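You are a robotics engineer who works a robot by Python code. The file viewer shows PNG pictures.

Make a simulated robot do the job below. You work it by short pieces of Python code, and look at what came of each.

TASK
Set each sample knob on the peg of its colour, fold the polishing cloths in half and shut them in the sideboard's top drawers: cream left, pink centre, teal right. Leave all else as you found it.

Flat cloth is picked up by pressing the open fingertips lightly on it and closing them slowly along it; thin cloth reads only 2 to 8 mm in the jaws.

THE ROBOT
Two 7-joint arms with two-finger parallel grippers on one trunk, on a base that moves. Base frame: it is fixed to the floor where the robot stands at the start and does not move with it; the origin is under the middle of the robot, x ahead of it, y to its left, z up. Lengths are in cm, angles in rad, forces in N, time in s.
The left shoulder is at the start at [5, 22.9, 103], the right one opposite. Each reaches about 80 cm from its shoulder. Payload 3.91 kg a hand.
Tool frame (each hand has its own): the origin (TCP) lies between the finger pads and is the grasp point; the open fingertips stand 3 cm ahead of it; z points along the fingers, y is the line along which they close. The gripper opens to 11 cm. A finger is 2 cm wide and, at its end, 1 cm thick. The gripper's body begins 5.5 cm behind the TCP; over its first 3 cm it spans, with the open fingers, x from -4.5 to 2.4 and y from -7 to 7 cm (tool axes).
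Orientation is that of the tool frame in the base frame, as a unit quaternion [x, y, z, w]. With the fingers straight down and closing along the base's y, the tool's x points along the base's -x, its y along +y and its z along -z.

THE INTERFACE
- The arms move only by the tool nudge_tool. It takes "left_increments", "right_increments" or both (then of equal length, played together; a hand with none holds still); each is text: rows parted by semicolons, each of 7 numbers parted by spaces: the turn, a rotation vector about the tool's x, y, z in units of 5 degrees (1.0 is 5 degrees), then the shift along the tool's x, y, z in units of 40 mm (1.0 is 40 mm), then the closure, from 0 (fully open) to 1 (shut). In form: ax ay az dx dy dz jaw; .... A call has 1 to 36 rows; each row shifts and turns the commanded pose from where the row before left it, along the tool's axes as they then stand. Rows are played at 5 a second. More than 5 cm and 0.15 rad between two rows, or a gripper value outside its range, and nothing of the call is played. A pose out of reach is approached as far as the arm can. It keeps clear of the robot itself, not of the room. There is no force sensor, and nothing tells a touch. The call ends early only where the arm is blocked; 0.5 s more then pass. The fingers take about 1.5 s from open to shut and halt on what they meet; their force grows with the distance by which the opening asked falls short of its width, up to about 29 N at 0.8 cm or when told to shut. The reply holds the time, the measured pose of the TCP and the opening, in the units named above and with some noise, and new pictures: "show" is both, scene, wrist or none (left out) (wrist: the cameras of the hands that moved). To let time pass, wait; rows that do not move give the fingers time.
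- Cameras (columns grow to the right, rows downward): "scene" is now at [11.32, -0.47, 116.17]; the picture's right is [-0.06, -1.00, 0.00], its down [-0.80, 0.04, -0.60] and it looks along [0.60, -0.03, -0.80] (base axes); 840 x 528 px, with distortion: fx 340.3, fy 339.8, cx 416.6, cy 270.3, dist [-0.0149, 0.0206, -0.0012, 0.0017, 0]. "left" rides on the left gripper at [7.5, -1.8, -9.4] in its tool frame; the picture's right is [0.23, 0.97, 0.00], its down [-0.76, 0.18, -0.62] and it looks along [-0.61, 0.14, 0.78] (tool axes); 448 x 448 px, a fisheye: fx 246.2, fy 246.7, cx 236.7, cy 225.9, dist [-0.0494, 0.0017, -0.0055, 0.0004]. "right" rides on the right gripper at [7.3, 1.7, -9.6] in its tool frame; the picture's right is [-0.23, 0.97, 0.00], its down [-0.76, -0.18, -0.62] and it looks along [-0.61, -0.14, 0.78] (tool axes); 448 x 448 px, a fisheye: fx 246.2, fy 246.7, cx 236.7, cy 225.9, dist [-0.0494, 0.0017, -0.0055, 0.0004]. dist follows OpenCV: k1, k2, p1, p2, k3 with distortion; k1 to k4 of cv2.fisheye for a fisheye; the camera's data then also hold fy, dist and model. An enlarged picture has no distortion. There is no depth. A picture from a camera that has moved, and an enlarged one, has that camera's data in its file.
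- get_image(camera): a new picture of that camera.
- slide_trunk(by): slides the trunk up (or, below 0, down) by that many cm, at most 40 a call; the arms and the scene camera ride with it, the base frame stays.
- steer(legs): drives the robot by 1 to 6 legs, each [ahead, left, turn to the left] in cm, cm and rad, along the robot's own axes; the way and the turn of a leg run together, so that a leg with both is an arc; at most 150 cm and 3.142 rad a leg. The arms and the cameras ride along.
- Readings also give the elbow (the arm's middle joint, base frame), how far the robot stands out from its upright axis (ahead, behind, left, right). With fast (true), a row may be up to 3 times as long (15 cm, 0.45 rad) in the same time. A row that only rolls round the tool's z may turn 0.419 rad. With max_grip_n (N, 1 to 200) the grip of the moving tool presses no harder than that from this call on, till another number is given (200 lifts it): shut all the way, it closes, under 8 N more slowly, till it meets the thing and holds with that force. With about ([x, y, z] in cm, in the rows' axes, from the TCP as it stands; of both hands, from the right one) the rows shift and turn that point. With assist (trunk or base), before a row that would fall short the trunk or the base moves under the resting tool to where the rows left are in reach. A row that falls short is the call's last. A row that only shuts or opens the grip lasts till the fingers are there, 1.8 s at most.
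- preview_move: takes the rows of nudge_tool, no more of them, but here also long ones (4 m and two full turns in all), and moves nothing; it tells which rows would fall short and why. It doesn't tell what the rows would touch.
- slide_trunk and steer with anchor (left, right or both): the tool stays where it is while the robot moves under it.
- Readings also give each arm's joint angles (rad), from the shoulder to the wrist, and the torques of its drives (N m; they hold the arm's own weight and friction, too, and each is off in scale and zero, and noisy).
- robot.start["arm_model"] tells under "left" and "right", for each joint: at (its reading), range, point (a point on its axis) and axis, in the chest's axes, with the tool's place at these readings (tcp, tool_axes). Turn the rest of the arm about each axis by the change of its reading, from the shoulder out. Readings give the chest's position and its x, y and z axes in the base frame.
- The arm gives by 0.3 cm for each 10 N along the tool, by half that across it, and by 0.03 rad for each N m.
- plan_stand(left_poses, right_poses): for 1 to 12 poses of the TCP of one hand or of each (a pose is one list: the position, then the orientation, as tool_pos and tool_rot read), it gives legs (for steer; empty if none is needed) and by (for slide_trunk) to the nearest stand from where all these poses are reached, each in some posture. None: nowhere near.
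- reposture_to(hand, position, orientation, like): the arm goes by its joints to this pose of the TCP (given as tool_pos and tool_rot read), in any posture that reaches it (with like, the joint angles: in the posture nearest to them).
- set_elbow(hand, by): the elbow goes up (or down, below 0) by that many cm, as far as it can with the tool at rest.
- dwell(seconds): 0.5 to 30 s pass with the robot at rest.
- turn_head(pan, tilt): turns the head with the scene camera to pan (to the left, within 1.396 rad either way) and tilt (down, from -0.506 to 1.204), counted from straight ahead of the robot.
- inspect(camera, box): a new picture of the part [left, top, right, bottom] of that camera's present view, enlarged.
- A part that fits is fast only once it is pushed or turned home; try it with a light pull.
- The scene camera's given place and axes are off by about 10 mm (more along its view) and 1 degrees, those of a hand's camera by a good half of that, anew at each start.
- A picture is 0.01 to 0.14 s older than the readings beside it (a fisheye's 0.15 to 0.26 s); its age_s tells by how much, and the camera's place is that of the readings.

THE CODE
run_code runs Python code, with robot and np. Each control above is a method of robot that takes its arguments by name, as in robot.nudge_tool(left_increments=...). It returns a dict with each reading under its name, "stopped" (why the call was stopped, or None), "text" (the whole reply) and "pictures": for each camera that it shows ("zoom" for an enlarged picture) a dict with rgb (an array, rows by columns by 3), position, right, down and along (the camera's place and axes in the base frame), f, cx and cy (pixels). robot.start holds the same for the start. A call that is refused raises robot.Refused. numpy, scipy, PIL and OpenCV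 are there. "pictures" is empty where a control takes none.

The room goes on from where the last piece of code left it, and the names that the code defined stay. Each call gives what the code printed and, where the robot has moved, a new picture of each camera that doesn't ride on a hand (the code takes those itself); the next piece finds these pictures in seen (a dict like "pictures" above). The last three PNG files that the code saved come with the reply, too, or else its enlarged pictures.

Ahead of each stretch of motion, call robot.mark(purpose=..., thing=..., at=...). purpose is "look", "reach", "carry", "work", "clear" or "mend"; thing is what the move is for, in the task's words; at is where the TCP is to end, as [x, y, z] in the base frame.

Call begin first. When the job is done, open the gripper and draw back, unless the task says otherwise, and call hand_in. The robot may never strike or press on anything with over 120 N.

Request:
begin()

```text
The code runs in /workdir/runs/start0.
clock: 0.0
left_tool_pos: [39.31, 13.76, 86.24]
left_tool_rot: [-0.001, 1.0, 0.0, 0.0]
left_gripper_width: 10.99
left_joint angles: [1.435, 0.714, -1.333, 2.03, -1.599, 1.749, -1.84]
left_joint torques: [15.17, 1.31, 3.56, 0.92, -0.03, 0.01, -0.01]
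left_elbow: [29.68, 41.89, 100.12]
right_tool_pos: [39.11, -14.62, 87.94]
right_tool_rot: [0.0, 1.0, 0.0, 0.001]
right_gripper_width: 11.0
right_joint angles: [1.447, 0.731, -1.292, 2.042, -1.564, 1.787, -1.843]
right_joint torques: [12.65, -0.43, 6.84, -0.4, 0.04, 0.17, -0.08]
right_elbow: [29.21, -42.07, 100.59]
trunk travel left (down, up): [-25.0, 25.3]
robot x, y, heading: [0.23, -0.29, 0.002]
stands out: [43.8, 29.5, 48.2, 48.7]
chest position: [0.02, 0.03, 103.05]
chest axes: [[1.0, 0.0, 0.0], [0.0, 1.0, 0.0], [0.0, 0.0, 1.0]]
head pan, tilt: [-0.056, 0.923]
at 0 s; pictures: scene
```

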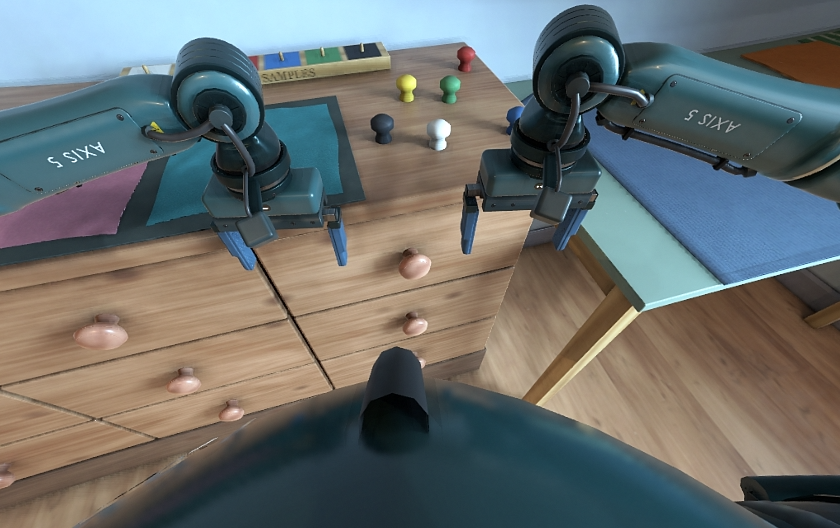

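```python
import json, os
print(os.getcwd(), os.listdir('.'))
for k,v in robot.start.items():
    if k=='pictures':
        for c,p in v.items():
            print(c,{a:(b if a!='rgb' else b.shape) for a,b in p.items()})
    else: print(k, v)
print([m for m in dir(robot) if not m.startswith('_')])
from PIL import Image
def save(p,name):
    Image.fromarray(p['rgb'] if isinstance(p,dict) else p).save(name)
a=robot.get_image(camera='left'); b=robot.get_image(camera='right')
print(a['text'])
print({a:(b if a!='rgb' else b.shape) for a,b in a['pictures']['left'].items()})
save(np.hstack([a['pictures']['left']['rgb'],b['pictures']['right']['rgb']]),'w.png')
```

```text
/workdir/runs/start0 ['now.json', '.link', '.new', '.mark', '.shown', 'printed.txt', 'pics']
stopped None
text clock: 0.0
left_tool_pos: [39.31, 13.76, 86.24]
left_tool_rot: [-0.001, 1.0, 0.0, 0.0]
left_gripper_width: 10.99
left_joint angles: [1.435, 0.714, -1.333, 2.03, -1.599, 1.749, -1.84]
left_joint torques: [15.17, 1.31, 3.56, 0.92, -0.03, 0.01, -0.01]
left_elbow: [29.68, 41.89, 100.12]
right_tool_pos: [39.11, -14.62, 87.94]
right_tool_rot: [0.0, 1.0, 0.0, 0.001]
right_gripper_width: 11.0
right_joint angles: [1.447, 0.731, -1.292, 2.042, -1.564, 1.787, -1.843]
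right_joint torques: [12.65, -0.43, 6.84, -0.4, 0.04, 0.17, -0.08]
right_elbow: [29.21, -42.07, 100.59]
trunk travel left (down, up): [-25.0, 25.3]
robot x, y, heading: [0.23, -0.29, 0.002]
stands out: [43.8, 29.5, 48.2, 48.7]
chest position: [0.02, 0.03, 103.05]
chest axes: [[1.0, 0.0, 0.0], [0.0, 1.0, 0.0], [0.0, 0.0, 1.0]]
head pan, tilt: [-0.056, 0.923]
clock 0.0
left_tool_pos [39.31, 13.76, 86.24]
left_tool_rot [-0.001, 1.0, 0.0, 0.0]
left_gripper_width 10.99
left_joint angles [1.435, 0.714, -1.333, 2.03, -1.599, 1.749, -1.84]
left_joint torques [15.17, 1.31, 3.56, 0.92, -0.03, 0.01, -0.01]
left_elbow [29.68, 41.89, 100.12]
right_tool_pos [39.11, -14.62, 87.94]
right_tool_rot [0.0, 1.0, 0.0, 0.001]
right_gripper_width 11.0
right_joint angles [1.447, 0.731, -1.292, 2.042, -1.564, 1.787, -1.843]
right_joint torques [12.65, -0.43, 6.84, -0.4, 0.04, 0.17, -0.08]
right_elbow [29.21, -42.07, 100.59]
trunk travel left (down, up) [-25.0, 25.3]
robot x, y, heading [0.23, -0.29, 0.002]
stands out [43.8, 29.5, 48.2, 48.7]
chest position [0.02, 0.03, 103.05]
chest axes [[1.0, 0.0, 0.0], [0.0, 1.0, 0.0], [0.0, 0.0, 1.0]]
head pan, tilt [-0.056, 0.923]
scene {'position': array([ 11.32,  -0.47, 116.17]), 'right': array([-0.0561, -0.9984,  0.    ]), 'down': array([-0.7961,  0.0447, -0.6035]), 'along': array([ 0.6025, -0.0339, -0.7974]), 'f': 340.3, 'cx': 416.6, 'cy': 270.3, 'fy': 339.8, 'dist': array([-0.0149,  0.0206, -0.0012,  0.0017,  0.    ]), 'model': 'radial', 'age_s': 0.032, 'rgb': (528, 840, 3)}
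right {'position': array([ 31.67, -12.88,  97.58]), 'right': array([ 2.276e-01,  9.737e-01, -5.000e-04]), 'down': array([ 0.7609, -0.1775,  0.6241]), 'along': array([ 0.6076, -0.1425, -0.7813]), 'f': 246.2, 'cx': 236.7, 'cy': 225.9, 'fy': 246.7, 'dist': array([-0.0494,  0.0017, -0.0055,  0.0004]), 'model': 'fisheye', 'age_s': 0.233, 'rgb': (448, 448, 3)}
left {'position': array([31.83, 12.03, 95.67]), 'right': array([-0.2273,  0.9738, -0.0014]), 'down': array([0.7617, 0.1786, 0.6228]), 'along': array([ 0.6067,  0.1405, -0.7823]), 'f': 246.2, 'cx': 236.7, 'cy': 225.9, 'fy': 246.7, 'dist': array([-0.0494,  0.0017, -0.0055,  0.0004]), 'model': 'fisheye', 'age_s': 0.195, 'rgb': (448, 448, 3)}
arm_model {'left': {'at': [1.43379, 0.71401, -1.33291, 2.03069, -1.59872, 1.7483, -1.83923], 'range': [[-1.15192, 2.96706], [-0.40143, 2.56563], [-2.56563, 2.56563], [0.03491, 2.51327], [-2.86234, 2.86234], [-2.00713, 2.00713], [-3.00197, 3.00197]], 'point': [[5.0, 16.46, 0.0], [5.0, 22.9, 0.0], [11.96, 28.99, -0.96], [29.53, 41.73, -2.91], [33.97, 33.15, -1.26], [39.31, 13.79, 2.35], [39.31, 13.79, -3.15]], 'axis': [[0.0, -1.0, 0.0], [0.1366, 0.0, 0.9906], [-0.7487, -0.6549, 0.1032], [0.0202, -0.1781, -0.9838], [-0.2616, 0.9488, -0.1771], [0.964, 0.2658, 0.0], [-0.0001, 0.0005, 1.0]], 'slides': [False, False, False, False, False, False, False], 'tcp': [39.31, 13.78, -16.65], 'tool_axes': [[-1.0, -0.0006, -0.0001], [-0.0006, 1.0, -0.0005], [0.0001, -0.0005, -1.0]]}, 'right': {'at': [1.44653, 0.73094, -1.29085, 2.04169, -1.56469, 1.78774, -1.84307], 'range': [[-1.15192, 2.96706], [-0.40143, 2.56563], [-2.56563, 2.56563], [0.03491, 2.51327], [-2.86234, 2.86234], [-2.00713, 2.00713], [-3.00197, 3.00197]], 'point': [[5.0, -16.46, 0.0], [5.0, -22.9, 0.0], [11.87, -29.11, -0.86], [29.25, -42.16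, -2.47], [33.69, -33.67, -0.39], [39.05, -14.49, 4.0], [39.05, -14.49, -1.5]], 'axis': [[0.0, -1.0, 0.0], [-0.1239, 0.0, -0.9923], [0.7388, -0.6675, -0.0923], [-0.0639, -0.2057, 0.9765], [0.2627, 0.9405, 0.2153], [-0.9631, 0.269, 0.0], [0.0001, 0.0001, -1.0]], 'slides': [False, False, False, False, False, False, False], 'tcp': [39.05, -14.48, -15.0], 'tool_axes': [[-1.0, 0.0001, -0.0001], [0.0001, 1.0, 0.0001], [0.0001, 0.0001, -1.0]]}}
['Refused', 'start']
taken
{'position': array([31.83, 12.03, 95.67]), 'right': array([-0.2273,  0.9738, -0.0014]), 'down': array([0.7617, 0.1786, 0.6228]), 'along': array([ 0.6067,  0.1405, -0.7823]), 'f': 246.2, 'cx': 236.7, 'cy': 225.9, 'fy': 246.7, 'dist': array([-0.0494,  0.0017, -0.0055,  0.0004]), 'model': 'fisheye', 'age_s': 0.195, 'rgb': (448, 448, 3)}
at 0 s; pictures: w.png
```

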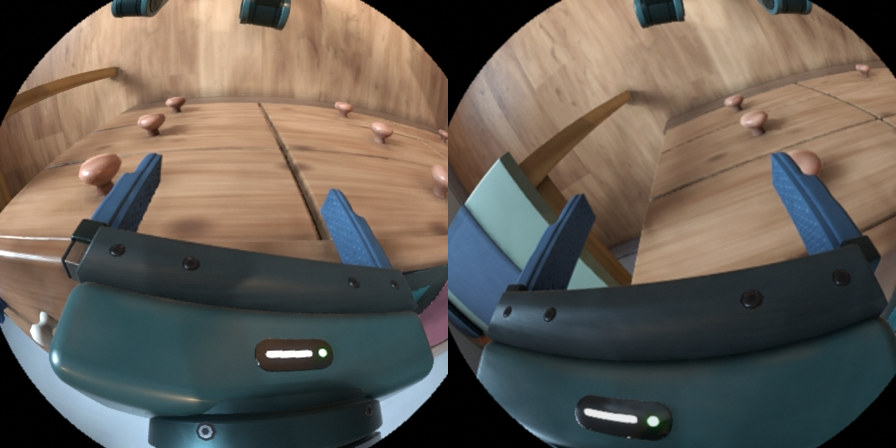

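```python
P={}
P['s0']=robot.start['pictures']['scene']
P['l0']=a['pictures']['left']; P['r0']=b['pictures']['right']
robot.mark(purpose='look',thing='sideboard',at=[39.3,13.8,86.2])
r=robot.turn_head(pan=0.65,tilt=0.75)
P['s1']=r['pictures']['scene']
print(r['text'])
```

```text
clock: 1.5
left_tool_pos: [39.31, 13.76, 86.24]
left_tool_rot: [-0.001, 1.0, 0.0, 0.0]
left_gripper_width: 10.99
left_joint angles: [1.435, 0.714, -1.333, 2.03, -1.599, 1.749, -1.84]
left_joint torques: [15.23, 1.44, 3.41, 0.94, -0.03, 0.02, -0.02]
left_elbow: [29.68, 41.89, 100.12]
right_tool_pos: [39.11, -14.62, 87.94]
right_tool_rot: [0.0, 1.0, 0.0, 0.001]
right_gripper_width: 11.0
right_joint angles: [1.447, 0.731, -1.292, 2.042, -1.564, 1.787, -1.843]
right_joint torques: [12.26, -0.3, 6.53, -0.23, 0.02, 0.09, -0.08]
right_elbow: [29.21, -42.07, 100.59]
trunk travel left (down, up): [-25.0, 25.3]
robot x, y, heading: [0.23, -0.29, 0.002]
stands out: [43.8, 29.5, 48.2, 48.7]
chest position: [0.02, 0.03, 103.05]
chest axes: [[1.0, 0.0, 0.0], [0.0, 1.0, 0.0], [0.0, 0.0, 1.0]]
head pan, tilt: [0.649, 0.752]
at 1 s; pictures: scene
```

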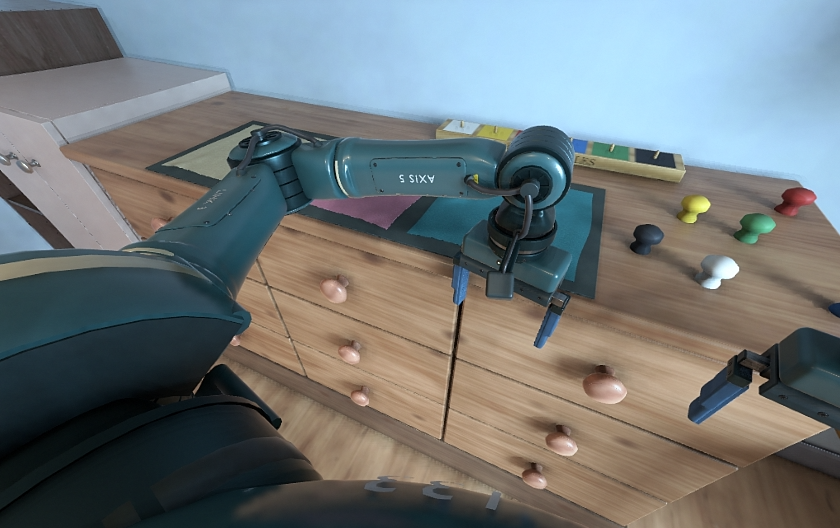

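```python
lib = r'''
import numpy as np, cv2
from PIL import Image, ImageDraw
from scipy.spatial.transform import Rotation as Rot
def save(p,name):
    Image.fromarray(p['rgb'] if isinstance(p,dict) else p).save(name)
def Kmat(p):
    return np.array([[p['f'],0,p['cx']],[0,p.get('fy',p['f']),p['cy']],[0,0,1.]])
def camR(p):
    return np.array([p['right'],p['down'],p['along']],float).T
def ray(p,uv):
    uv=np.array(uv,float).reshape(-1,1,2)
    m=p.get('model')
    if m=='fisheye':
        n=cv2.fisheye.undistortPoints(uv,Kmat(p),np.array(p['dist'],float)).reshape(-1,2)
    elif m=='radial':
        n=cv2.undistortPoints(uv,Kmat(p),np.array(p['dist'],float)).reshape(-1,2)
    else:
        n=(uv.reshape(-1,2)-[p['cx'],p['cy']])/[p['f'],p.get('fy',p['f'])]
    d=np.c_[n,np.ones(len(n))]@camR(p).T
    d/=np.linalg.norm(d,axis=1)[:,None]
    return d if len(d)>1 else d[0]
def proj(p,X):
    X=np.array(X,float).reshape(-1,3)
    c=(X-np.array(p['position']))@camR(p)
    m=p.get('model')
    if m=='fisheye':
        r=np.hypot(c[:,0],c[:,1]); th=np.arctan2(r,c[:,2]); k=p['dist']
        td=th*(1+k[0]*th**2+k[1]*th**4+k[2]*th**6+k[3]*th**8)
        n=c[:,:2]*(td/np.maximum(r,1e-9))[:,None]
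        u=n*[p['f'],p['fy']]+[p['cx'],p['cy']]
    elif m=='radial':
        u=cv2.projectPoints(c.reshape(-1,1,3),np.zeros(3),np.zeros(3),Kmat(p),np.array(p['dist'],float))[0].reshape(-1,2)
    else:
        u=c[:,:2]/c[:,2:]*[p['f'],p.get('fy',p['f'])]+[p['cx'],p['cy']]
    return u if len(u)>1 else u[0]
def onz(p,uv,z):
    d=np.atleast_2d(ray(p,uv)); o=np.array(p['position'],float)
    X=o+d*((z-o[2])/d[:,2])[:,None]
    return X if len(X)>1 else X[0]
def onplane(p,uv,p0,n):
    d=np.atleast_2d(ray(p,uv)); o=np.array(p['position'],float); n=np.array(n,float)
    X=o+d*(((np.array(p0)-o)@n)/(d@n))[:,None]
    return X if len(X)>1 else X[0]
def tri(*obs):
    A=np.zeros((3,3));b=np.zeros(3)
    L=[]
    for p,uv in obs:
        d=ray(p,uv);o=np.array(p['position'],float);M=np.eye(3)-np.outer(d,d);A+=M;b+=M@o;L.append((M,o))
    X=np.linalg.solve(A,b)
    return X,[round(float(np.linalg.norm(M@(X-o))),2) for M,o in L]
def crop(p,box,s,name=None,grid=None):
    im=Image.fromarray(p['rgb'] if isinstance(p,dict) else p).crop(box)
    im=im.resize((int(im.width*s),int(im.height*s)),Image.BICUBIC)
    if grid:
        d=ImageDraw.Draw(im)
        for x in range((box[0]//grid+1)*grid,box[2],grid):
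            d.line([((x-box[0]+.5)*s,0),((x-box[0]+.5)*s,8)],fill=(255,255,0)); d.text(((x-box[0])*s,8),str(x),fill=(255,255,0))
        for y in range((box[1]//grid+1)*grid,box[3],grid):
            d.line([(0,(y-box[1]+.5)*s),(8,(y-box[1]+.5)*s)],fill=(255,255,0)); d.text((10,(y-box[1])*s-4),str(y),fill=(255,255,0))
    if name: im.save(name)
    return np.array(im)
'''
open('lib.py','w').write(lib); exec(lib)
np.set_printoptions(precision=2,suppress=True,linewidth=160)
s0,s1,l0,r0=P['s0'],P['s1'],P['l0'],P['r0']
print('right top knob',tri((s0,(414,265)),(s1,(604,386)),(l0,(99,168)),(r0,(805-448,163))))
print('right 2 knob',tri((s0,(415,326)),(s1,(561,443)),(l0,(151,121)),(r0,(754-448,119))))
print('right 3 knob',tri((s1,(534,478)),(l0,(175,101)),(r0,(734-448,101))))
print('centre top knob',tri((s0,(100,336)),(s1,(334,291)),(l0,(443,178))))
print('centre 2 knob',tri((s0,(184,384)),(s1,(349,354)),(l0,(382,130))))
print('centre 3 knob',tri((s0,(231,413)),(s1,(359,397)),(l0,(343,106)),(r0,(863-448,68))))
print('white',tri((s0,(439,129)),(l0,(40,330))))
print('floor', onz(s0,(484,369),0), onz(s1,(443,465),0), onz(s0,(340,395),0))
for z in (76,80,84):
    print(z, onz(s0,[(0,292),(230,252),(470,200),(464,42),(0,88),(362,203)],z))
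    print(onz(s1,[(62,150),(232,91),(797,181),(590,305),(250,215)],z))
```

```text
right top knob (array([45.16, -1.31, 72.77]), [0.65, 0.61, 0.21, 0.24])
right 2 knob (array([45.6 , -1.7 , 50.74]), [0.4, 0.85, 0.13, 0.6])
right 3 knob (array([45.18, -1.64, 30.38]), [0.96, 0.27, 0.7])
centre top knob (array([34.77, 42.46, 73.16]), [0.29, 0.52, 0.36])
centre 2 knob (array([34.56, 41.94, 53.75]), [0.64, 0.65, 0.16])
centre 3 knob (array([34.37, 41.71, 33.9 ]), [0.49, 1.01, 0.51, 0.14])
white (array([58.92, -6.48, 88.26]), [0.05, 0.05])
floor [ 54.26 -26.58   0.  ] [44.17 21.    0.  ] [47.97 23.28  0.  ]
76 [[ 41.04  55.84  76.  ]
 [ 46.83  26.53  76.  ]
 [ 56.61 -12.4   76.  ]
 [127.01 -21.19  76.  ]
 [101.05  93.36  76.  ]
 [ 56.91   6.51  76.  ]]
[[ 24.7  143.24  76.  ]
 [ 86.21 159.32  76.  ]
 [126.91 -21.49  76.  ]
 [ 56.39   5.44  76.  ]
 [ 38.06  72.36  76.  ]]
80 [[ 38.08  50.23  80.  ]
 [ 43.29  23.84  80.  ]
 [ 52.1  -11.21  80.  ]
 [115.49 -19.12  80.  ]
 [ 92.11  84.02  80.  ]
 [ 52.37   5.81  80.  ]]
[[ 23.34 130.04  80.  ]
 [ 78.94 144.58  80.  ]
 [115.74 -18.87  80.  ]
 [ 51.98   5.47  80.  ]
 [ 35.42  65.97  80.  ]]
84 [[ 35.12  44.63  84.  ]
 [ 39.76  21.15  84.  ]
 [ 47.59 -10.02  84.  ]
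 [103.97 -17.06  84.  ]
 [ 83.18  74.67  84.  ]
 [ 47.83   5.12  84.  ]]
[[ 21.98 116.84  84.  ]
 [ 71.67 129.83  84.  ]
 [104.56 -16.25  84.  ]
 [ 47.58   5.5   84.  ]
 [ 32.77  59.57  84.  ]]
at 1 s; pictures: none, as the robot has not moved
```

```python
def zoom(cam,box,name=None):
    r=robot.inspect(camera=cam,box=[int(x) for x in box]); z=r['pictures']['zoom']
    if name: P[name]=z; save(z,name+'.png')
    return z
z=zoom('scene',[425,95,565,175],'z1a'); print({k:(v if k!='rgb' else v.shape) for k,v in z.items()})
zoom('scene',[560,115,700,195],'z1b')
zoom('scene',[610,165,840,335],'z1c');
```

```text
{'position': array([ 10.52,   5.77, 117.65]), 'right': array([ 0.61, -0.8 ,  0.  ]), 'down': array([-0.54, -0.41, -0.73]), 'along': array([ 0.58,  0.44, -0.68]), 'f': 2041.2, 'cx': -49.7, 'cy': 1075.8, 'age_s': 0.033, 'rgb': (526, 840, 3)}
at 1 s; pictures: z1a.png, z1b.png, z1c.png
```

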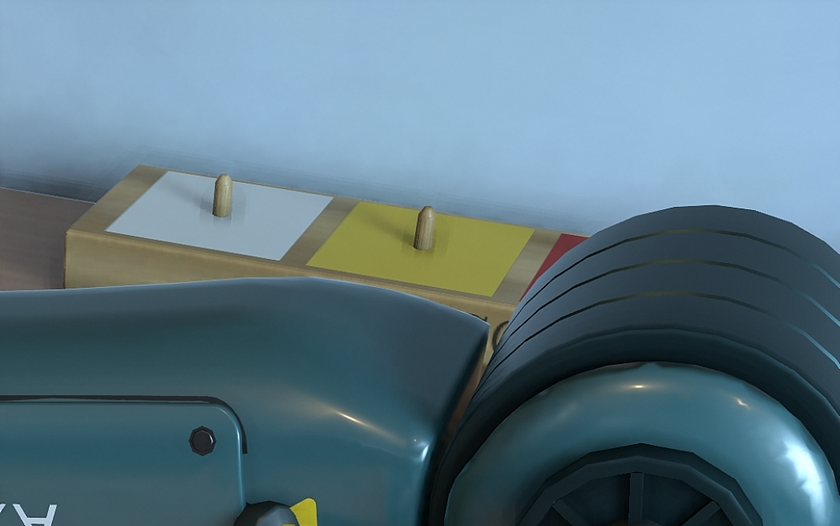

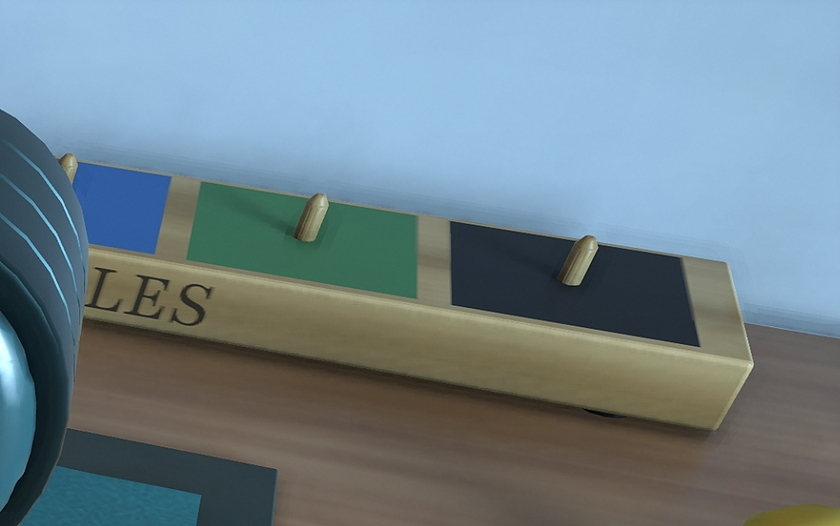

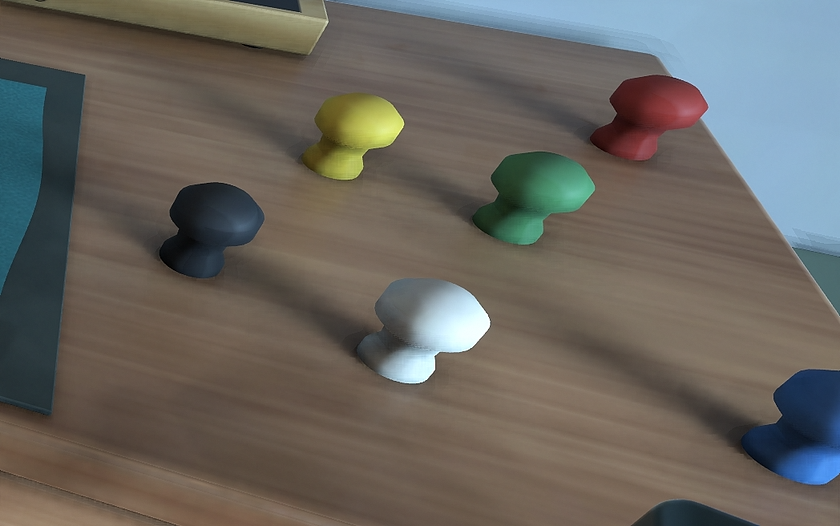

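```python
th=0.238
U=np.array([np.cos(th),np.sin(th),0]);V=np.array([-np.sin(th),np.cos(th),0]);Z=np.array([0,0,1.])
def sb(X): X=np.array(X); return np.stack([X@U,X@V,X@Z],-1)
z0a=zoom('scene',[0,0,840,528])
for zt in (81,83,85):
    print(zt)
    print('edges',sb(onz(s0,[(0,292),(230,252),(470,200),(464,42),(0,88),(362,203)],zt)))
    print(sb(onz(s1,[(62,150),(232,91),(797,181),(590,305),(250,215)],zt)))
    print('knobs',sb(onz(P['z1c'],[(333,163),(190,257),(395,360),(507,223),(622,141),(790,452)],zt)))
    print('pegs',sb(onz(P['z1a'],[(221,214),(424,246)],zt+3.5)),sb(onz(P['z1b'],[(306,238),(569,282)],zt+3.5)))
print('table', sb(onz(s0,[(640,311),(580,229),(839,265)],74)), sb(onz(s0,(525,405),0)))
print(sb([[45.16,-1.31,72.77],[34.77,42.46,73.16]]))
```

```text
81
edges [[ 47.8   38.65  81.  ]
 [ 46.67  12.51  81.  ]
 [ 46.96 -22.62  81.  ]
 [105.05 -44.63  81.  ]
 [106.6   58.19  81.  ]
 [ 51.12  -6.6   81.  ]]
[[ 52.23 117.75  81.  ]
 [108.16 118.74  81.  ]
 [105.46 -44.33  81.  ]
 [ 50.74  -6.67  81.  ]
 [ 48.95  54.36  81.  ]]
knobs [[ 81.2  -21.97  81.  ]
 [ 67.66 -13.61  81.  ]
 [ 62.85 -22.57  81.  ]
 [ 78.28 -30.29  81.  ]
 [ 91.26 -38.94  81.  ]
 [ 63.15 -37.95  81.  ]]
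pegs [[99.   28.49 84.5 ]
 [98.99 19.54 84.5 ]] [[ 98.35  -7.25  84.5 ]
 [ 98.11 -16.09  84.5 ]]
83
edges [[ 45.7   36.28  83.  ]
 [ 44.64  11.62  83.  ]
 [ 44.91 -21.51  83.  ]
 [ 99.7  -42.27  83.  ]
 [101.16  54.7   83.  ]
 [ 48.83  -6.4   83.  ]]
[[ 50.01 111.49  83.  ]
 [102.89 112.43  83.  ]
 [100.34 -41.74  83.  ]
 [ 48.6   -6.14  83.  ]
 [ 46.91  51.57  83.  ]]
knobs [[ 77.4  -20.6   83.  ]
 [ 64.6  -12.69  83.  ]
 [ 60.05 -21.17  83.  ]
 [ 74.64 -28.47  83.  ]
 [ 86.91 -36.65  83.  ]
 [ 60.33 -35.71  83.  ]]
pegs [[93.73 26.96 86.5 ]
 [93.71 18.55 86.5 ]] [[ 93.11  -6.62  86.5 ]
 [ 92.89 -14.93  86.5 ]]
85
edges [[ 43.6   33.9   85.  ]
 [ 42.6   10.74  85.  ]
 [ 42.86 -20.4   85.  ]
 [ 94.34 -39.91  85.  ]
 [ 95.72  51.22  85.  ]
 [ 46.55  -6.21  85.  ]]
[[ 47.79 105.24  85.  ]
 [ 97.62 106.12  85.  ]
 [ 95.22 -39.15  85.  ]
 [ 46.46  -5.6   85.  ]
 [ 44.87  48.77  85.  ]]
knobs [[ 73.6  -19.23  85.  ]
 [ 61.54 -11.78  85.  ]
 [ 57.26 -19.76  85.  ]
 [ 71.   -26.64  85.  ]
 [ 82.56 -34.35  85.  ]
 [ 57.52 -33.47  85.  ]]
pegs [[88.45 25.43 88.5 ]
 [88.44 17.56 88.5 ]] [[ 87.88  -6.    88.5 ]
 [ 87.67 -13.77  88.5 ]]
table [[ 25.21 -40.69  74.  ]
 [ 41.81 -41.7   74.  ]
 [ 23.6  -74.37  74.  ]] [ 31.23 -46.6    0.  ]
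[[ 43.58 -11.92  72.77]
 [ 43.8   33.07  73.16]]
at 1 s; pictures: 009_zoom.png
```

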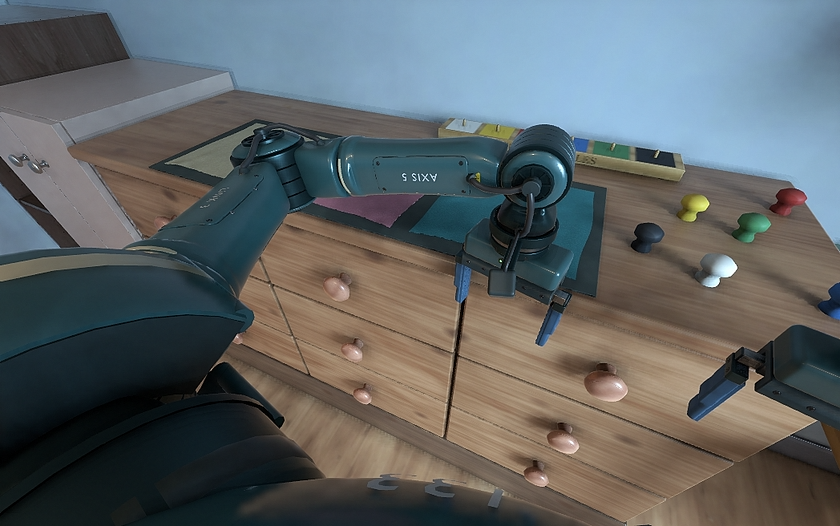

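```python
zoom('left',[60,0,360,120],'zlw'); zoom('right',[140,0,440,120],'zrw')
print(onz(l0,[(115,14),(160,10),(243,24),(283,28)],5), onz(r0,[(190,24),(235,22),(322,13),(362,12)],5))
lib2=r'''
AM=robot.start['arm_model']
def fk(hand,q,full=False):
    m=AM[hand]; R=np.eye(3); t=np.zeros(3); pts=[]; axs=[]
    for i in range(7):
        a=np.array(m['axis'][i]); a=a/np.linalg.norm(a); p=np.array(m['point'][i])
        pts.append(R@p+t); axs.append(R@a)
        Ri=Rot.from_rotvec(a*(q[i]-m['at'][i])).as_matrix()
        t=R@(p-Ri@p)+t; R=R@Ri
    pos=R@np.array(m['tcp'])+t; T=R@np.array(m['tool_axes']).T
    return (pos,T,np.array(pts),np.array(axs)) if full else (pos,T)
def ik(hand,pos,T,q0,iters=150):
    q=np.array(q0,float); rg=np.array(AM[hand]['range'])
    for it in range(iters):
        p,R,pts,axs=fk(hand,q,True)
        e=np.r_[(pos-p)/30,Rot.from_matrix(T@R.T).as_rotvec()]
        if np.linalg.norm(e)<2e-4: break
        J=np.vstack([np.cross(axs,p-pts).T/30,axs.T])
        free=np.ones(7)
        for k in range(3):
            Jf=J*free
            dq=Jf.T@np.linalg.solve(Jf@Jf.T+0.002*np.eye(6),e)
            bad=((q+dq<rg[:,0]+.03)&(dq<0))|((q+dq>rg[:,1]-.03)&(dq>0))
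            if not (bad&(free>0)).any(): break
            free[bad]=0
        dq*=min(1,0.25/max(1e-9,abs(dq).max()))
        q=np.clip(q+dq,rg[:,0]+.03,rg[:,1]-.03)
    return q,np.linalg.norm(e[:3])*30,np.linalg.norm(e[3:])
def Rz(a): return Rot.from_rotvec([0,0,a]).as_matrix()
R0=np.array([[-1.,0,0],[0,1,0],[0,0,-1]])
def ori(yaw,tilt,roll=0):
    # fingers point down, leaning by tilt towards heading yaw; roll about the fingers
    return Rz(yaw)@Rot.from_rotvec([0,-tilt,0]).as_matrix()@R0@Rz(roll)
'''
open('lib2.py','w').write(lib2); exec(lib2)
print(ori(0,0.5))
for h in ('left','right'):
    p,T,pts,axs=fk(h,AM[h]['at'],True); print(p,np.linalg.norm(pts[3]-pts[1]),np.linalg.norm(pts[5]-pts[3]),np.linalg.norm(p-pts[5]))
    q=np.array(AM[h]['at']); q[3]=0.05; p,T,pts,axs=fk(h,q,True); print(np.linalg.norm(pts[5]-pts[1]))
    for q3 in (0.2,0.4,0.6,0.8):
        q[3]=q3; p,T,pts,axs=fk(h,q,True); print(q3,np.linalg.norm(pts[5]-pts[1]))
```

```text
[[ 13.22 -39.65   5.  ]
 [ 12.88 -20.57   5.  ]
 [ 15.52  10.32   5.  ]
 [ 13.02  24.04   5.  ]] [[ 10.79 -25.07   5.  ]
 [ 14.67  -9.57   5.  ]
 [ 13.8   23.32   5.  ]
 [ 11.5   41.7    5.  ]]
[[-0.88  0.    0.48]
 [ 0.    1.    0.  ]
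 [-0.48  0.   -0.88]]
[ 39.31  13.78 -16.65] 31.06055215220747 30.065920907233156 19.000002631578763
61.076191831135496
0.2 61.0902524669023
0.4 60.57511755427156
0.6 59.45490270476026
0.8 57.740810399876906
[ 39.05 -14.48 -15.  ] 31.066235690858974 30.05877243002448 19.000002631578763
61.07480588220569
0.2 61.08872337024773
0.4 60.57341479301803
0.6 59.453047623236984
0.8 57.738826117264786
at 1 s; pictures: zlw.png, zrw.png
```

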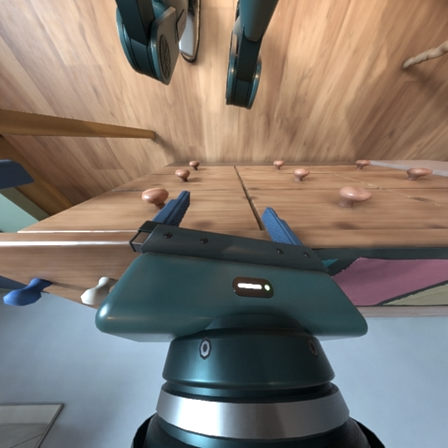

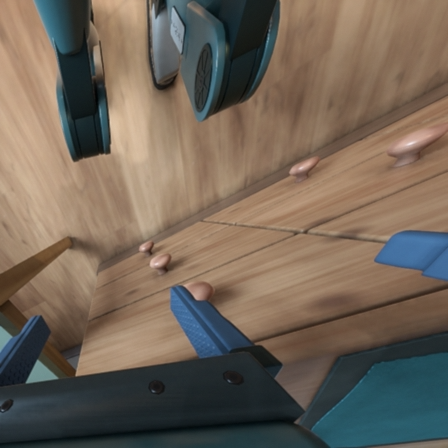

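```python
zl,zr=P['zlw'],P['zrw']
for z in (zl,zr): print({k:(v if k!='rgb' else v.shape) for k,v in z.items()})
print(tri((zl,(163,82)),(zr,(92,157))), tri((zl,(239,107)),(zr,(222,112))))
print(onz(zl,(190,62),0),onz(zr,(163,88),0),onz(zr,(102,90),0))
z=zoom('left',[100,0,320,50],'zlw2'); print({k:(v if k!='rgb' else v.shape) for k,v in z.items()})
z=zoom('right',[170,0,380,50],'zrw2')
```

```text
{'position': array([31.83, 12.03, 95.67]), 'right': array([-0.23,  0.97, -0.  ]), 'down': array([0.76, 0.18, 0.62]), 'along': array([ 0.61,  0.14, -0.78]), 'f': 104.4, 'cx': 223.8, 'cy': 223.8, 'age_s': 0.197, 'rgb': (448, 448, 3)}
{'position': array([ 31.67, -12.88,  97.58]), 'right': array([ 0.23,  0.97, -0.  ]), 'down': array([ 0.76, -0.18,  0.62]), 'along': array([ 0.61, -0.14, -0.78]), 'f': 157.3, 'cx': 110.5, 'cy': 337.1, 'age_s': 0.235, 'rgb': (448, 448, 3)}
(array([ 19.11, -15.3 ,  29.38]), [0.67, 0.67]) (array([20.8 , 15.2 , 38.88]), [0.33, 0.33])
[  4.44 -12.7    0.  ] [ 2.92 12.69  0.  ] [-1.56 -8.24  0.  ]
{'position': array([31.83, 12.03, 95.67]), 'right': array([-0.23,  0.97, -0.  ]), 'down': array([0.76, 0.18, 0.62]), 'along': array([ 0.61,  0.14, -0.78]), 'f': 164.2, 'cx': 351.9, 'cy': 351.9, 'age_s': 0.197, 'rgb': (448, 448, 3)}
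at 1 s; pictures: zlw2.png, zrw2.png
```

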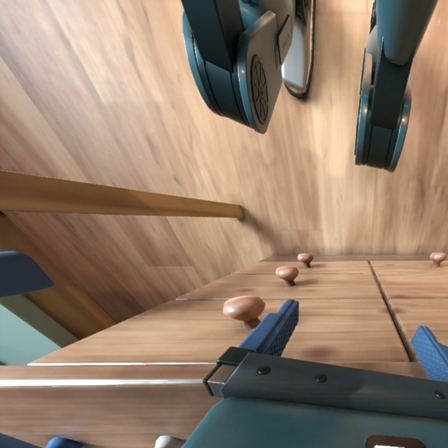

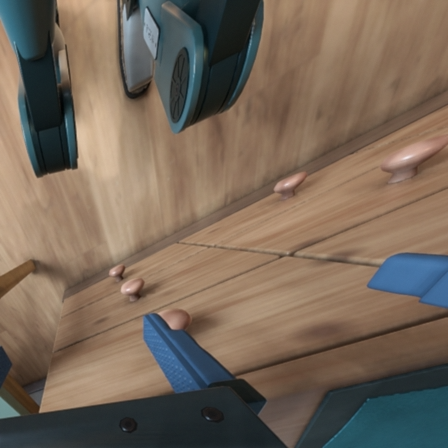

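```python
robot.mark(purpose='reach',thing='sample knobs',at=[39.1,-14.6,101])
r=robot.slide_trunk(by=13)
print(r['text'])
def shot(cam,name=None):
    r=robot.get_image(camera=cam); p=r['pictures'][cam]
    if name: P[name]=p; save(p,name+'.png')
    return p
shot('scene','s2'); shot('left','l2'); shot('right','r2')
zoom('scene',[425,150,690,260],'z2a'); zoom('scene',[560,200,800,400],'z2c')
zl=zoom('left',[100,0,320,50]); zr=zoom('right',[170,0,380,50]); P['zl2']=zl;P['zr2']=zr
save(np.hstack([zl['rgb'],zr['rgb']]),'w.png')
```

```text
clock: 3.6
left_tool_pos: [39.35, 13.73, 99.18]
left_tool_rot: [-0.001, 1.0, 0.0, 0.0]
left_gripper_width: 10.99
left_joint angles: [1.436, 0.714, -1.337, 2.032, -1.597, 1.745, -1.838]
left_joint torques: [15.81, 0.84, 3.72, 0.78, 0.04, 0.13, 0.02]
left_elbow: [29.39, 41.73, 113.02]
right_tool_pos: [39.03, -14.49, 100.95]
right_tool_rot: [0.0, 1.0, 0.0, 0.001]
right_gripper_width: 11.0
right_joint angles: [1.447, 0.731, -1.292, 2.042, -1.564, 1.787, -1.843]
right_joint torques: [12.61, -0.26, 6.79, -0.35, 0.13, 0.25, -0.06]
right_elbow: [29.38, -42.26, 113.62]
trunk travel left (down, up): [-38.0, 12.3]
robot x, y, heading: [0.23, -0.29, 0.002]
stands out: [43.8, 29.5, 48.2, 48.7]
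chest position: [0.06, 0.11, 115.85]
chest axes: [[1.0, 0.0, -0.0002], [0.0, 1.0, 0.0], [0.0002, 0.0, 1.0]]
head pan, tilt: [0.649, 0.752]
at 4 s; pictures: scene, z2a.png, z2c.png, w.png
```

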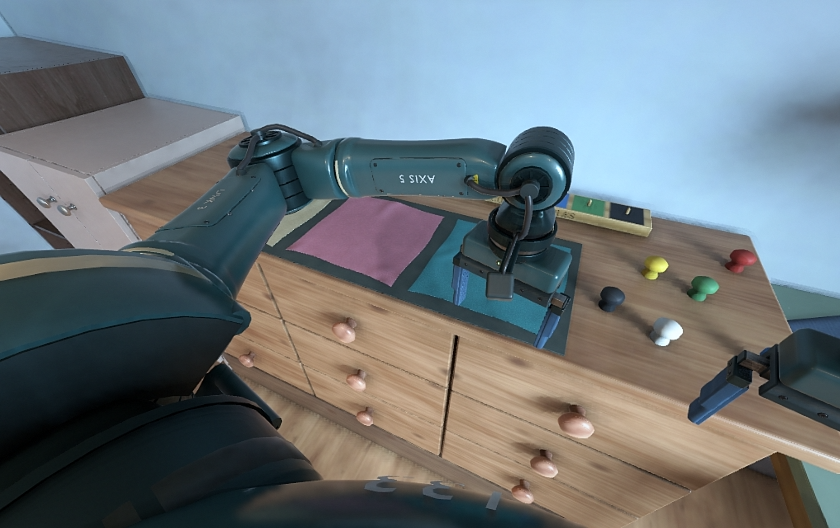

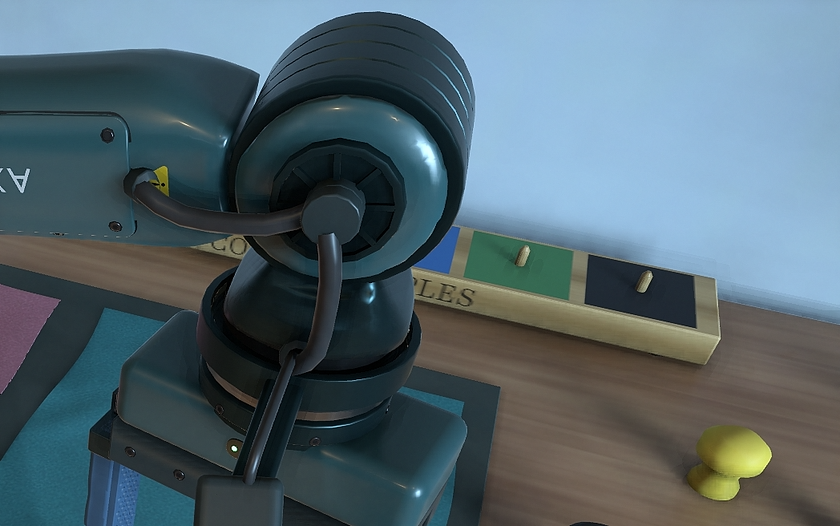

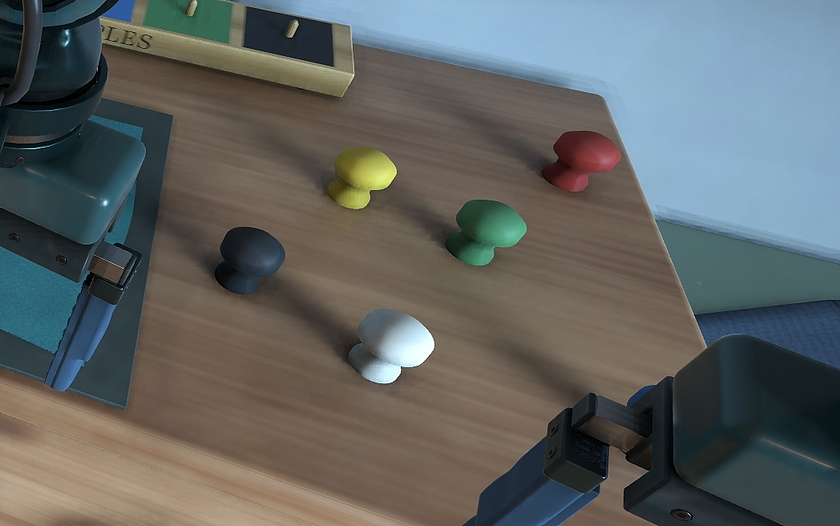

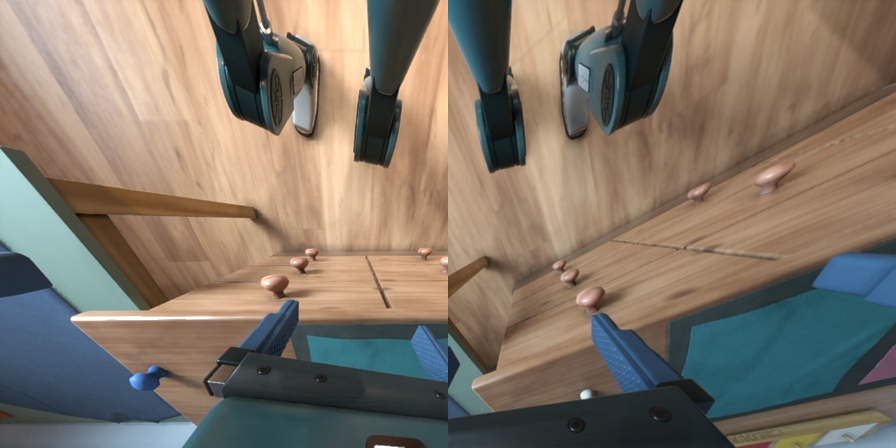

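```python
z1b,z1c,z2a,z2c=P['z1b'],P['z1c'],P['z2a'],P['z2c']; s2=P['s2']
def T(*o):
    X,e=tri(*o); return sb(X),e
print('mat far right',T((z1c,(85,74)),(z2c,(173,115))), 'near right',T((z1c,(51,416)),(z2c,(126,409))))
print('black peg base',T((z1b,(569,282)),(z2a,(641,290))),'tip',T((z1b,(590,238)),(z2a,(648,272))))
print('green peg base',T((z1b,(306,238)),(z2a,(521,265))),'tip',T((z1b,(321,195)),(z2a,(526,246))))
print('rack corner top',T((z1b,(752,362)),(z2a,(720,337))),'bottom',T((z1b,(716,429)),(z2a,(706,365))))
print('top far right',T((z1c,(657,55)),(z2c,(603,96))))
for n,a_,b_ in [('yellow',(359,123),(365,168)),('black',(217,214),(252,252)),('white',(433,315),(395,338)),('green',(542,183),(491,223)),('red',(659,102),(587,152))]:
    print(n,T((z1c,a_),(z2c,b_)))
zl,zr=P['zl2'],P['zr2']
print('knees',tri((zl,(262,130)),(zr,(504-448,168))), tri((zl,(372,167)),(zr,(622-448,128))))
print('near right corner',T((zl,(72,318)),(zr,(472-448,382))))
print('mat near right',T((zr,(669-448,322)),(z2c,(126,409))))
print('drawer knobs',T((zl,(274,284)),(zr,(590-448,296)),(s2,(576,425))),T((zr,(775-448,175)),(s2,(343,330))))
print('table leg',sb(onz(zl,(255,213),0)),sb(onz(zr,(486-448,262),0)))
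```

```text
mat far right (array([77.11, -6.38, 85.67]), [0.01, 0.01]) near right (array([47.62, -6.05, 85.05]), [0.01, 0.01])
black peg base (array([ 89.39, -14.17,  87.84]), [0.02, 0.02]) tip (array([ 89.17, -14.05,  89.4 ]), [0.03, 0.03])
green peg base (array([89.11, -6.17, 88.03]), [0.03, 0.03]) tip (array([89.52, -6.11, 89.34]), [0.02, 0.02])
rack corner top (array([ 85.28, -18.91,  87.89]), [0.01, 0.01]) bottom (array([ 85.04, -18.93,  85.74]), [0.03, 0.03])
top far right (array([ 94.67, -39.06,  85.28]), [0.01, 0.01])
yellow (array([ 73.13, -19.04,  87.76]), [0.03, 0.03])
black (array([ 60.38, -11.51,  88.35]), [0.0, 0.0])
white (array([ 56.43, -19.36,  88.25]), [0.02, 0.02])
green (array([ 70.05, -26.24,  87.97]), [0.0, 0.0])
red (array([ 80.72, -33.53,  88.31]), [0.01, 0.01])
knees (array([ 18.12, -15.12,  39.55]), [1.11, 1.11]) (array([18.46, 14.62, 41.21]), [0.75, 0.75])
near right corner (array([ 45.03, -40.84,  84.21]), [0.69, 0.69])
mat near right (array([46.39, -5.74, 86.45]), [0.1, 0.1])
drawer knobs (array([ 43.82, -12.21,  72.47]), [0.33, 0.65, 0.56]) (array([48.31, 38.4 , 56.39]), [6.53, 6.53])
table leg [ 30.23 -44.88   0.  ] [ 29.33 -44.59   0.  ]
at 4 s; pictures: none, as the robot has not moved
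```

```python
def W(u,v,z): return u*U+v*V+z*Z
knobs={'black':(60.4,-11.5),'white':(56.4,-19.4),'blue':(57,-33.2),'yellow':(73.1,-19),'green':(70,-26.2),'red':(80.7,-33.5)}
pegs={c:(89.3,-14.1+7.95*i) for i,c in enumerate(['black','green','blue','red','yellow','white'])}
def test(bu,bv,tilt,cz=116):
    C=W(bu,bv,cz); Rb=Rz(th); q=AM['right']['at']; out=[]
    for c in knobs:
        for (u,v),z in ((knobs[c],88.2),(pegs[c],91),(pegs[c],95)):
            yaw=np.arctan2(v-(bv-22.9),u-(bu+5))*0.9
            R=ori(th+yaw,tilt); p=W(u,v,z)-1.3*R[:,2]
            q,e,er=ik('right',Rb.T@(p-C),Rb.T@R,q)
            out.append((c,z,round(e,2),q.round(2)))
    return out
for o in test(20,28,np.radians(30)): print(o)
```

```text
('black', 88.2, np.float64(0.0), array([ 1.09,  1.51, -1.47,  2.22, -2.35,  1.12, -1.81]))
('black', 91, np.float64(0.01), array([ 1.34,  0.69, -1.35,  0.83, -1.97,  1.03, -2.69]))
('black', 95, np.float64(0.0), array([ 1.41,  0.71, -1.34,  0.86, -1.97,  1.11, -2.69]))
('white', 88.2, np.float64(19.56), array([ 1.05,  1.07, -1.08,  0.86, -1.77,  1.28, -2.81]))
('white', 91, np.float64(0.0), array([ 1.32,  0.06, -1.27,  0.79, -2.17,  1.11, -2.68]))
('white', 95, np.float64(0.0), array([ 1.38,  0.07, -1.25,  0.83, -2.15,  1.18, -2.68]))
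('blue', 88.2, np.float64(57.88), array([ 0.96,  0.07, -1.59,  0.83, -2.75,  1.18, -1.21]))
('blue', 91, np.float64(0.0), array([ 1.38,  0.57, -1.46,  1.05, -2.01,  1.05, -2.52]))
('blue', 95, np.float64(0.0), array([ 1.44,  0.58, -1.45,  1.08, -1.98,  1.13, -2.53]))
('yellow', 88.2, np.float64(0.0), array([ 1.25,  1.26, -1.5 ,  1.63, -2.12,  1.01, -2.18]))
('yellow', 91, np.float64(0.0), array([ 1.39,  0.28, -1.47,  0.97, -2.03,  1.06, -2.55]))
('yellow', 95, np.float64(0.0), array([ 1.45,  0.29, -1.45,  1.  , -2.  ,  1.13, -2.55]))
('green', 88.2, np.float64(0.0), array([ 1.22,  1.38, -1.48,  1.58, -2.07,  0.96, -2.2 ]))
('green', 91, np.float64(0.0), array([ 1.37,  0.66, -1.42,  0.99, -1.99,  1.04, -2.58]))
('green', 95, np.float64(0.0), array([ 1.43,  0.67, -1.41,  1.02, -1.97,  1.12, -2.59]))
('red', 88.2, np.float64(0.0), array([ 1.27,  0.95, -1.37,  0.71, -1.84,  0.92, -2.77]))
('red', 91, np.float64(0.0), array([ 1.39,  0.44, -1.47,  1.05, -2.02,  1.06, -2.51]))
('red', 95, np.float64(0.0), array([ 1.45,  0.45, -1.45,  1.08, -1.99,  1.13, -2.52]))
at 4 s; pictures: none, as the robot has not moved
```

```python
lib3=r'''
S=dict(robot.start)
def upd(r):
    S.update({k:v for k,v in r.items() if k not in('pictures','text')})
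    if r.get('stopped'): print('STOPPED:',r['stopped'])
    return r
def leg_to(u,v,head):
    x,y,h=S['robot x, y, heading']
    d=Rz(-h)@(W(u,v,0)-np.array([x,y,0])); t=head-h
    s,c=(np.sin(t)/t,(1-np.cos(t))/t) if abs(t)>1e-4 else (1,0)
    a,l=np.linalg.solve([[s,-c],[c,s]],d[:2])
    return [round(float(a),2),round(float(l),2),round(float(t),4)]
def pose(hand):
    return np.array(S[hand+'_tool_pos'],float),Rot.from_quat(S[hand+'_tool_rot']).as_matrix()
def brief():
    x,y,h=S['robot x, y, heading']
    print('t',S['clock'],'base',sb([x,y,0])[:2],h,'chest',sb(S['chest position']))
    for hd in('left','right'):
        p,R=pose(hd); print(' ',hd,sb(p),'z',sb(R[:,2]),'y',sb(R[:,1]),'w',S[hd+'_gripper_width'],'q',S[hd+'_joint angles'],'elb',sb(S[hd+'_elbow']))
'''
open('lib3.py','w').write(lib3); exec(lib3); upd(r)
lg=leg_to(19.5,28,th); print(lg)
robot.mark(purpose='reach',thing='sample knobs',at=list(W(58.5,13.5,101)))
r=upd(robot.steer(legs=[lg])); print(r['text']); brief()
r=upd(robot.turn_head(pan=-0.3,tilt=0.75)); P['s3']=r['pictures']['scene']
```

```text
[15.91, 30.49, 0.236]
STOPPED: stopped in leg 1: the robot was blocked; the commanded pose is now the measured one
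clock: 12.4
left_tool_pos: [45.89, 44.36, 99.27]
left_tool_rot: [-0.088, 0.996, 0.0, 0.0]
left_gripper_width: 10.99
left_joint angles: [1.438, 0.714, -1.337, 2.03, -1.595, 1.745, -1.838]
left_joint torques: [15.19, 1.54, 3.46, 0.95, -0.01, -0.02, -0.02]
left_elbow: [31.56, 70.37, 112.94]
right_tool_pos: [50.59, 16.48, 101.03]
right_tool_rot: [-0.089, 0.996, 0.0, 0.0]
right_gripper_width: 11.0
right_joint angles: [1.447, 0.731, -1.29, 2.042, -1.564, 1.789, -1.843]
right_joint torques: [12.66, -0.64, 6.76, -0.45, 0.07, 0.09, -0.08]
right_elbow: [46.05, -12.79, 113.28]
trunk travel left (down, up): [-38.0, 12.3]
robot x, y, heading: [9.6, 23.67, 0.174]
stands out: [43.8, 29.5, 48.2, 48.7]
chest position: [9.59, 23.85, 115.84]
chest axes: [[0.9845, 0.1756, -0.0001], [-0.1756, 0.9845, -0.0002], [0.0001, 0.0003, 1.0]]
head pan, tilt: [0.649, 0.752]
stopped in leg 1: the robot was blocked; the commanded pose is now the measured one
t 12.4 base [14.91 20.74] 0.174 chest [ 14.94  20.92 115.84]
  left [55.05 32.29 99.27] z [ 0.  0. -1.] y [0.06 1.   0.  ] w 10.99 q [1.438, 0.714, -1.337, 2.03, -1.595, 1.745, -1.838] elb [ 47.26  60.95 112.94]
  right [ 53.05   4.09 101.03] z [ 0.  0. -1.] y [0.06 1.   0.  ] w 11.0 q [1.447, 0.731, -1.29, 2.042, -1.564, 1.789, -1.843] elb [ 41.74 -23.29 113.28]
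at 14 s; pictures: scene
```

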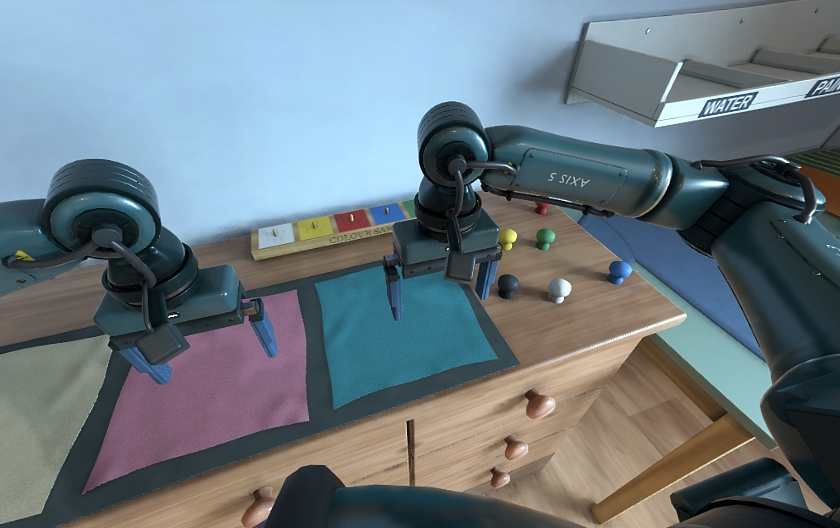

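```python
shot('left','l3'); shot('right','r3')
zl=zoom('left',[100,0,320,50]); zr=zoom('right',[170,0,380,50]); P['zl3']=zl;P['zr3']=zr
save(np.vstack([np.hstack([P['l3']['rgb'],P['r3']['rgb']]),np.hstack([zl['rgb'],zr['rgb']])]),'w.png')
zoom('scene',[180,400,620,528],'z3d');
```

```text
at 14 s; pictures: r3.png, w.png, z3d.png
```

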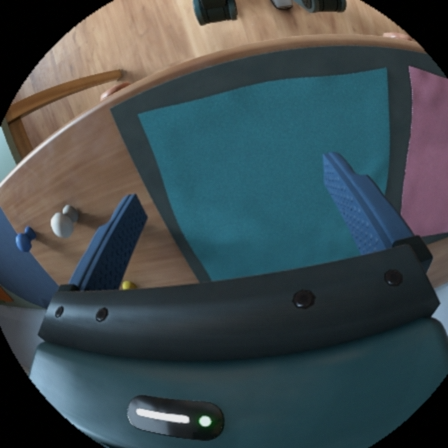

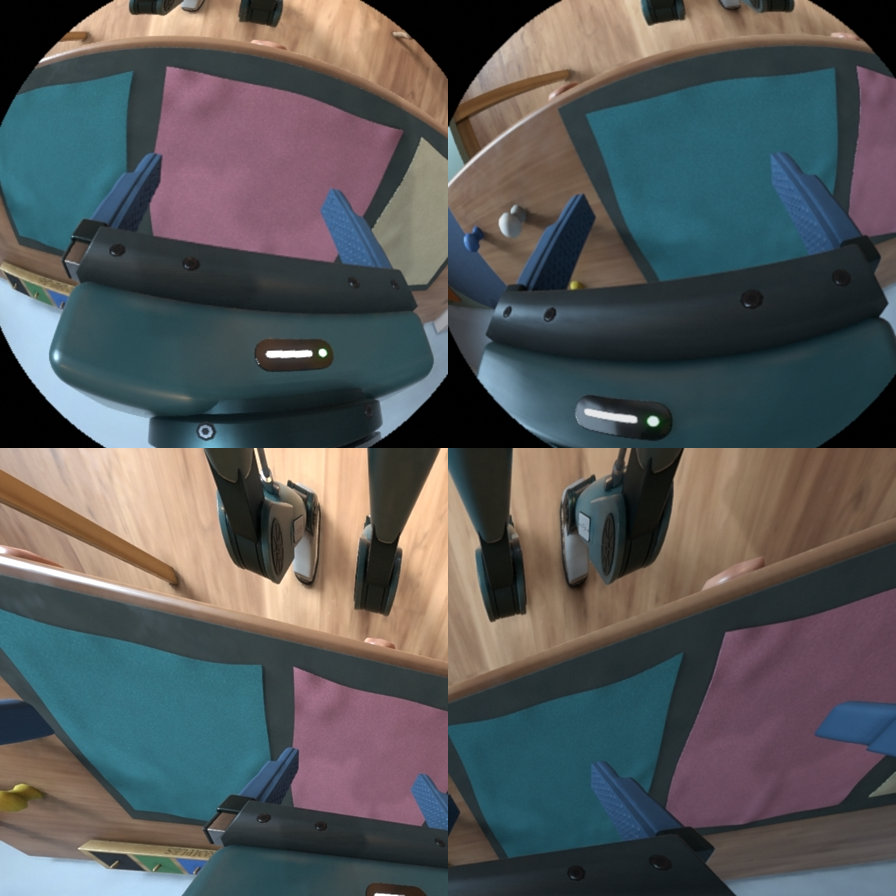

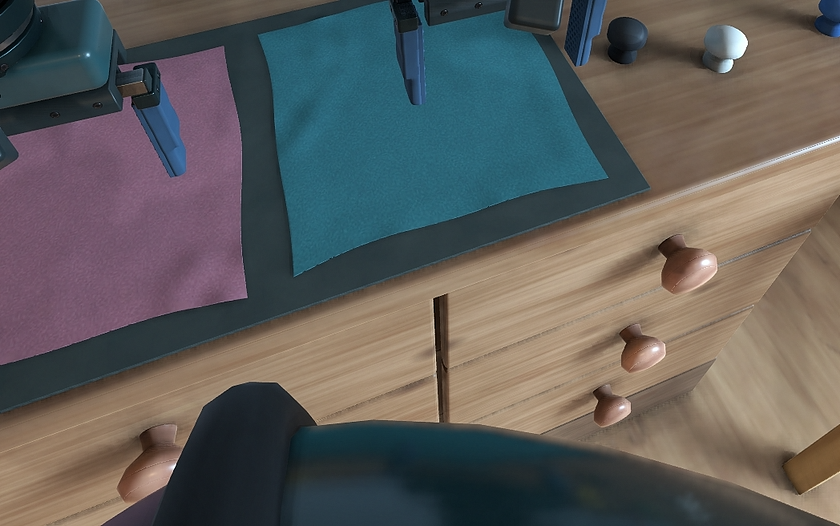

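```python
def q7(p,R): return [float(x) for x in p]+[float(x) for x in Rot.from_matrix(R).as_quat()]
def after(lg):
    x,y,h=S['robot x, y, heading']; p=np.array([x,y,0.])
    for a,l,t in lg:
        s,c=(np.sin(t)/t,(1-np.cos(t))/t) if abs(t)>1e-4 else (1,0)
        p=p+Rz(h)@np.array([s*a-c*l,c*a+s*l,0]); h+=t
    return sb(p)[:2],round(h-th,3)
for tilt in (0,15,25,35):
    ps=[]
    for (u,v),z in [(pegs['white'],92),(pegs['black'],92),(knobs['red'],88.2),(knobs['blue'],88.2),(knobs['white'],88.2)]:
        R=ori(th+np.arctan2(v-3,u-28)*0.9,np.radians(tilt)); ps.append(q7(W(u,v,z)-1.3*R[:,2],R))
    try:
        r=robot.plan_stand(right_poses=ps); print(tilt,r['text'], after(r['legs']) if r.get('legs') else None)
    except Exception as e: print(tilt,e)
```

```text
0 legs: None
by: None None
15 legs: [[0.0, -15.0, 0.0], [0.0, 0.0, 1.047]]
by: 0.0 (array([13.97,  5.73]), 0.984)
25 legs: [[0.0, -7.5, 0.0], [0.0, 0.0, 1.047]]
by: 0.0 (array([14.44, 13.21]), 0.984)
35 legs: [[0.0, -7.5, 0.0], [0.0, 0.0, 1.047]]
by: 0.0 (array([14.44, 13.21]), 0.984)
at 14 s; pictures: scene
```

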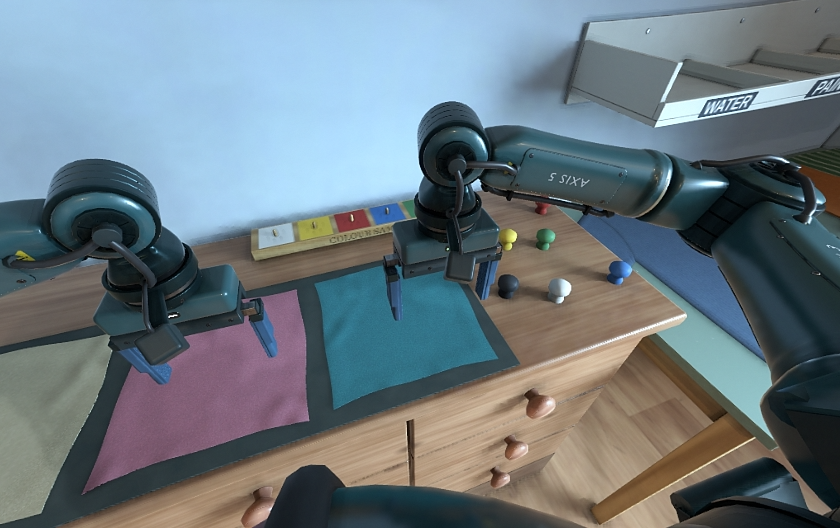

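```python
zoom('scene',[490,220,640,310],'z3k'); zoom('scene',[250,185,420,275],'z3p'); zoom('scene',[490,190,630,278],'z3r');
```

```text
at 14 s; pictures: z3k.png, z3p.png, z3r.png
```

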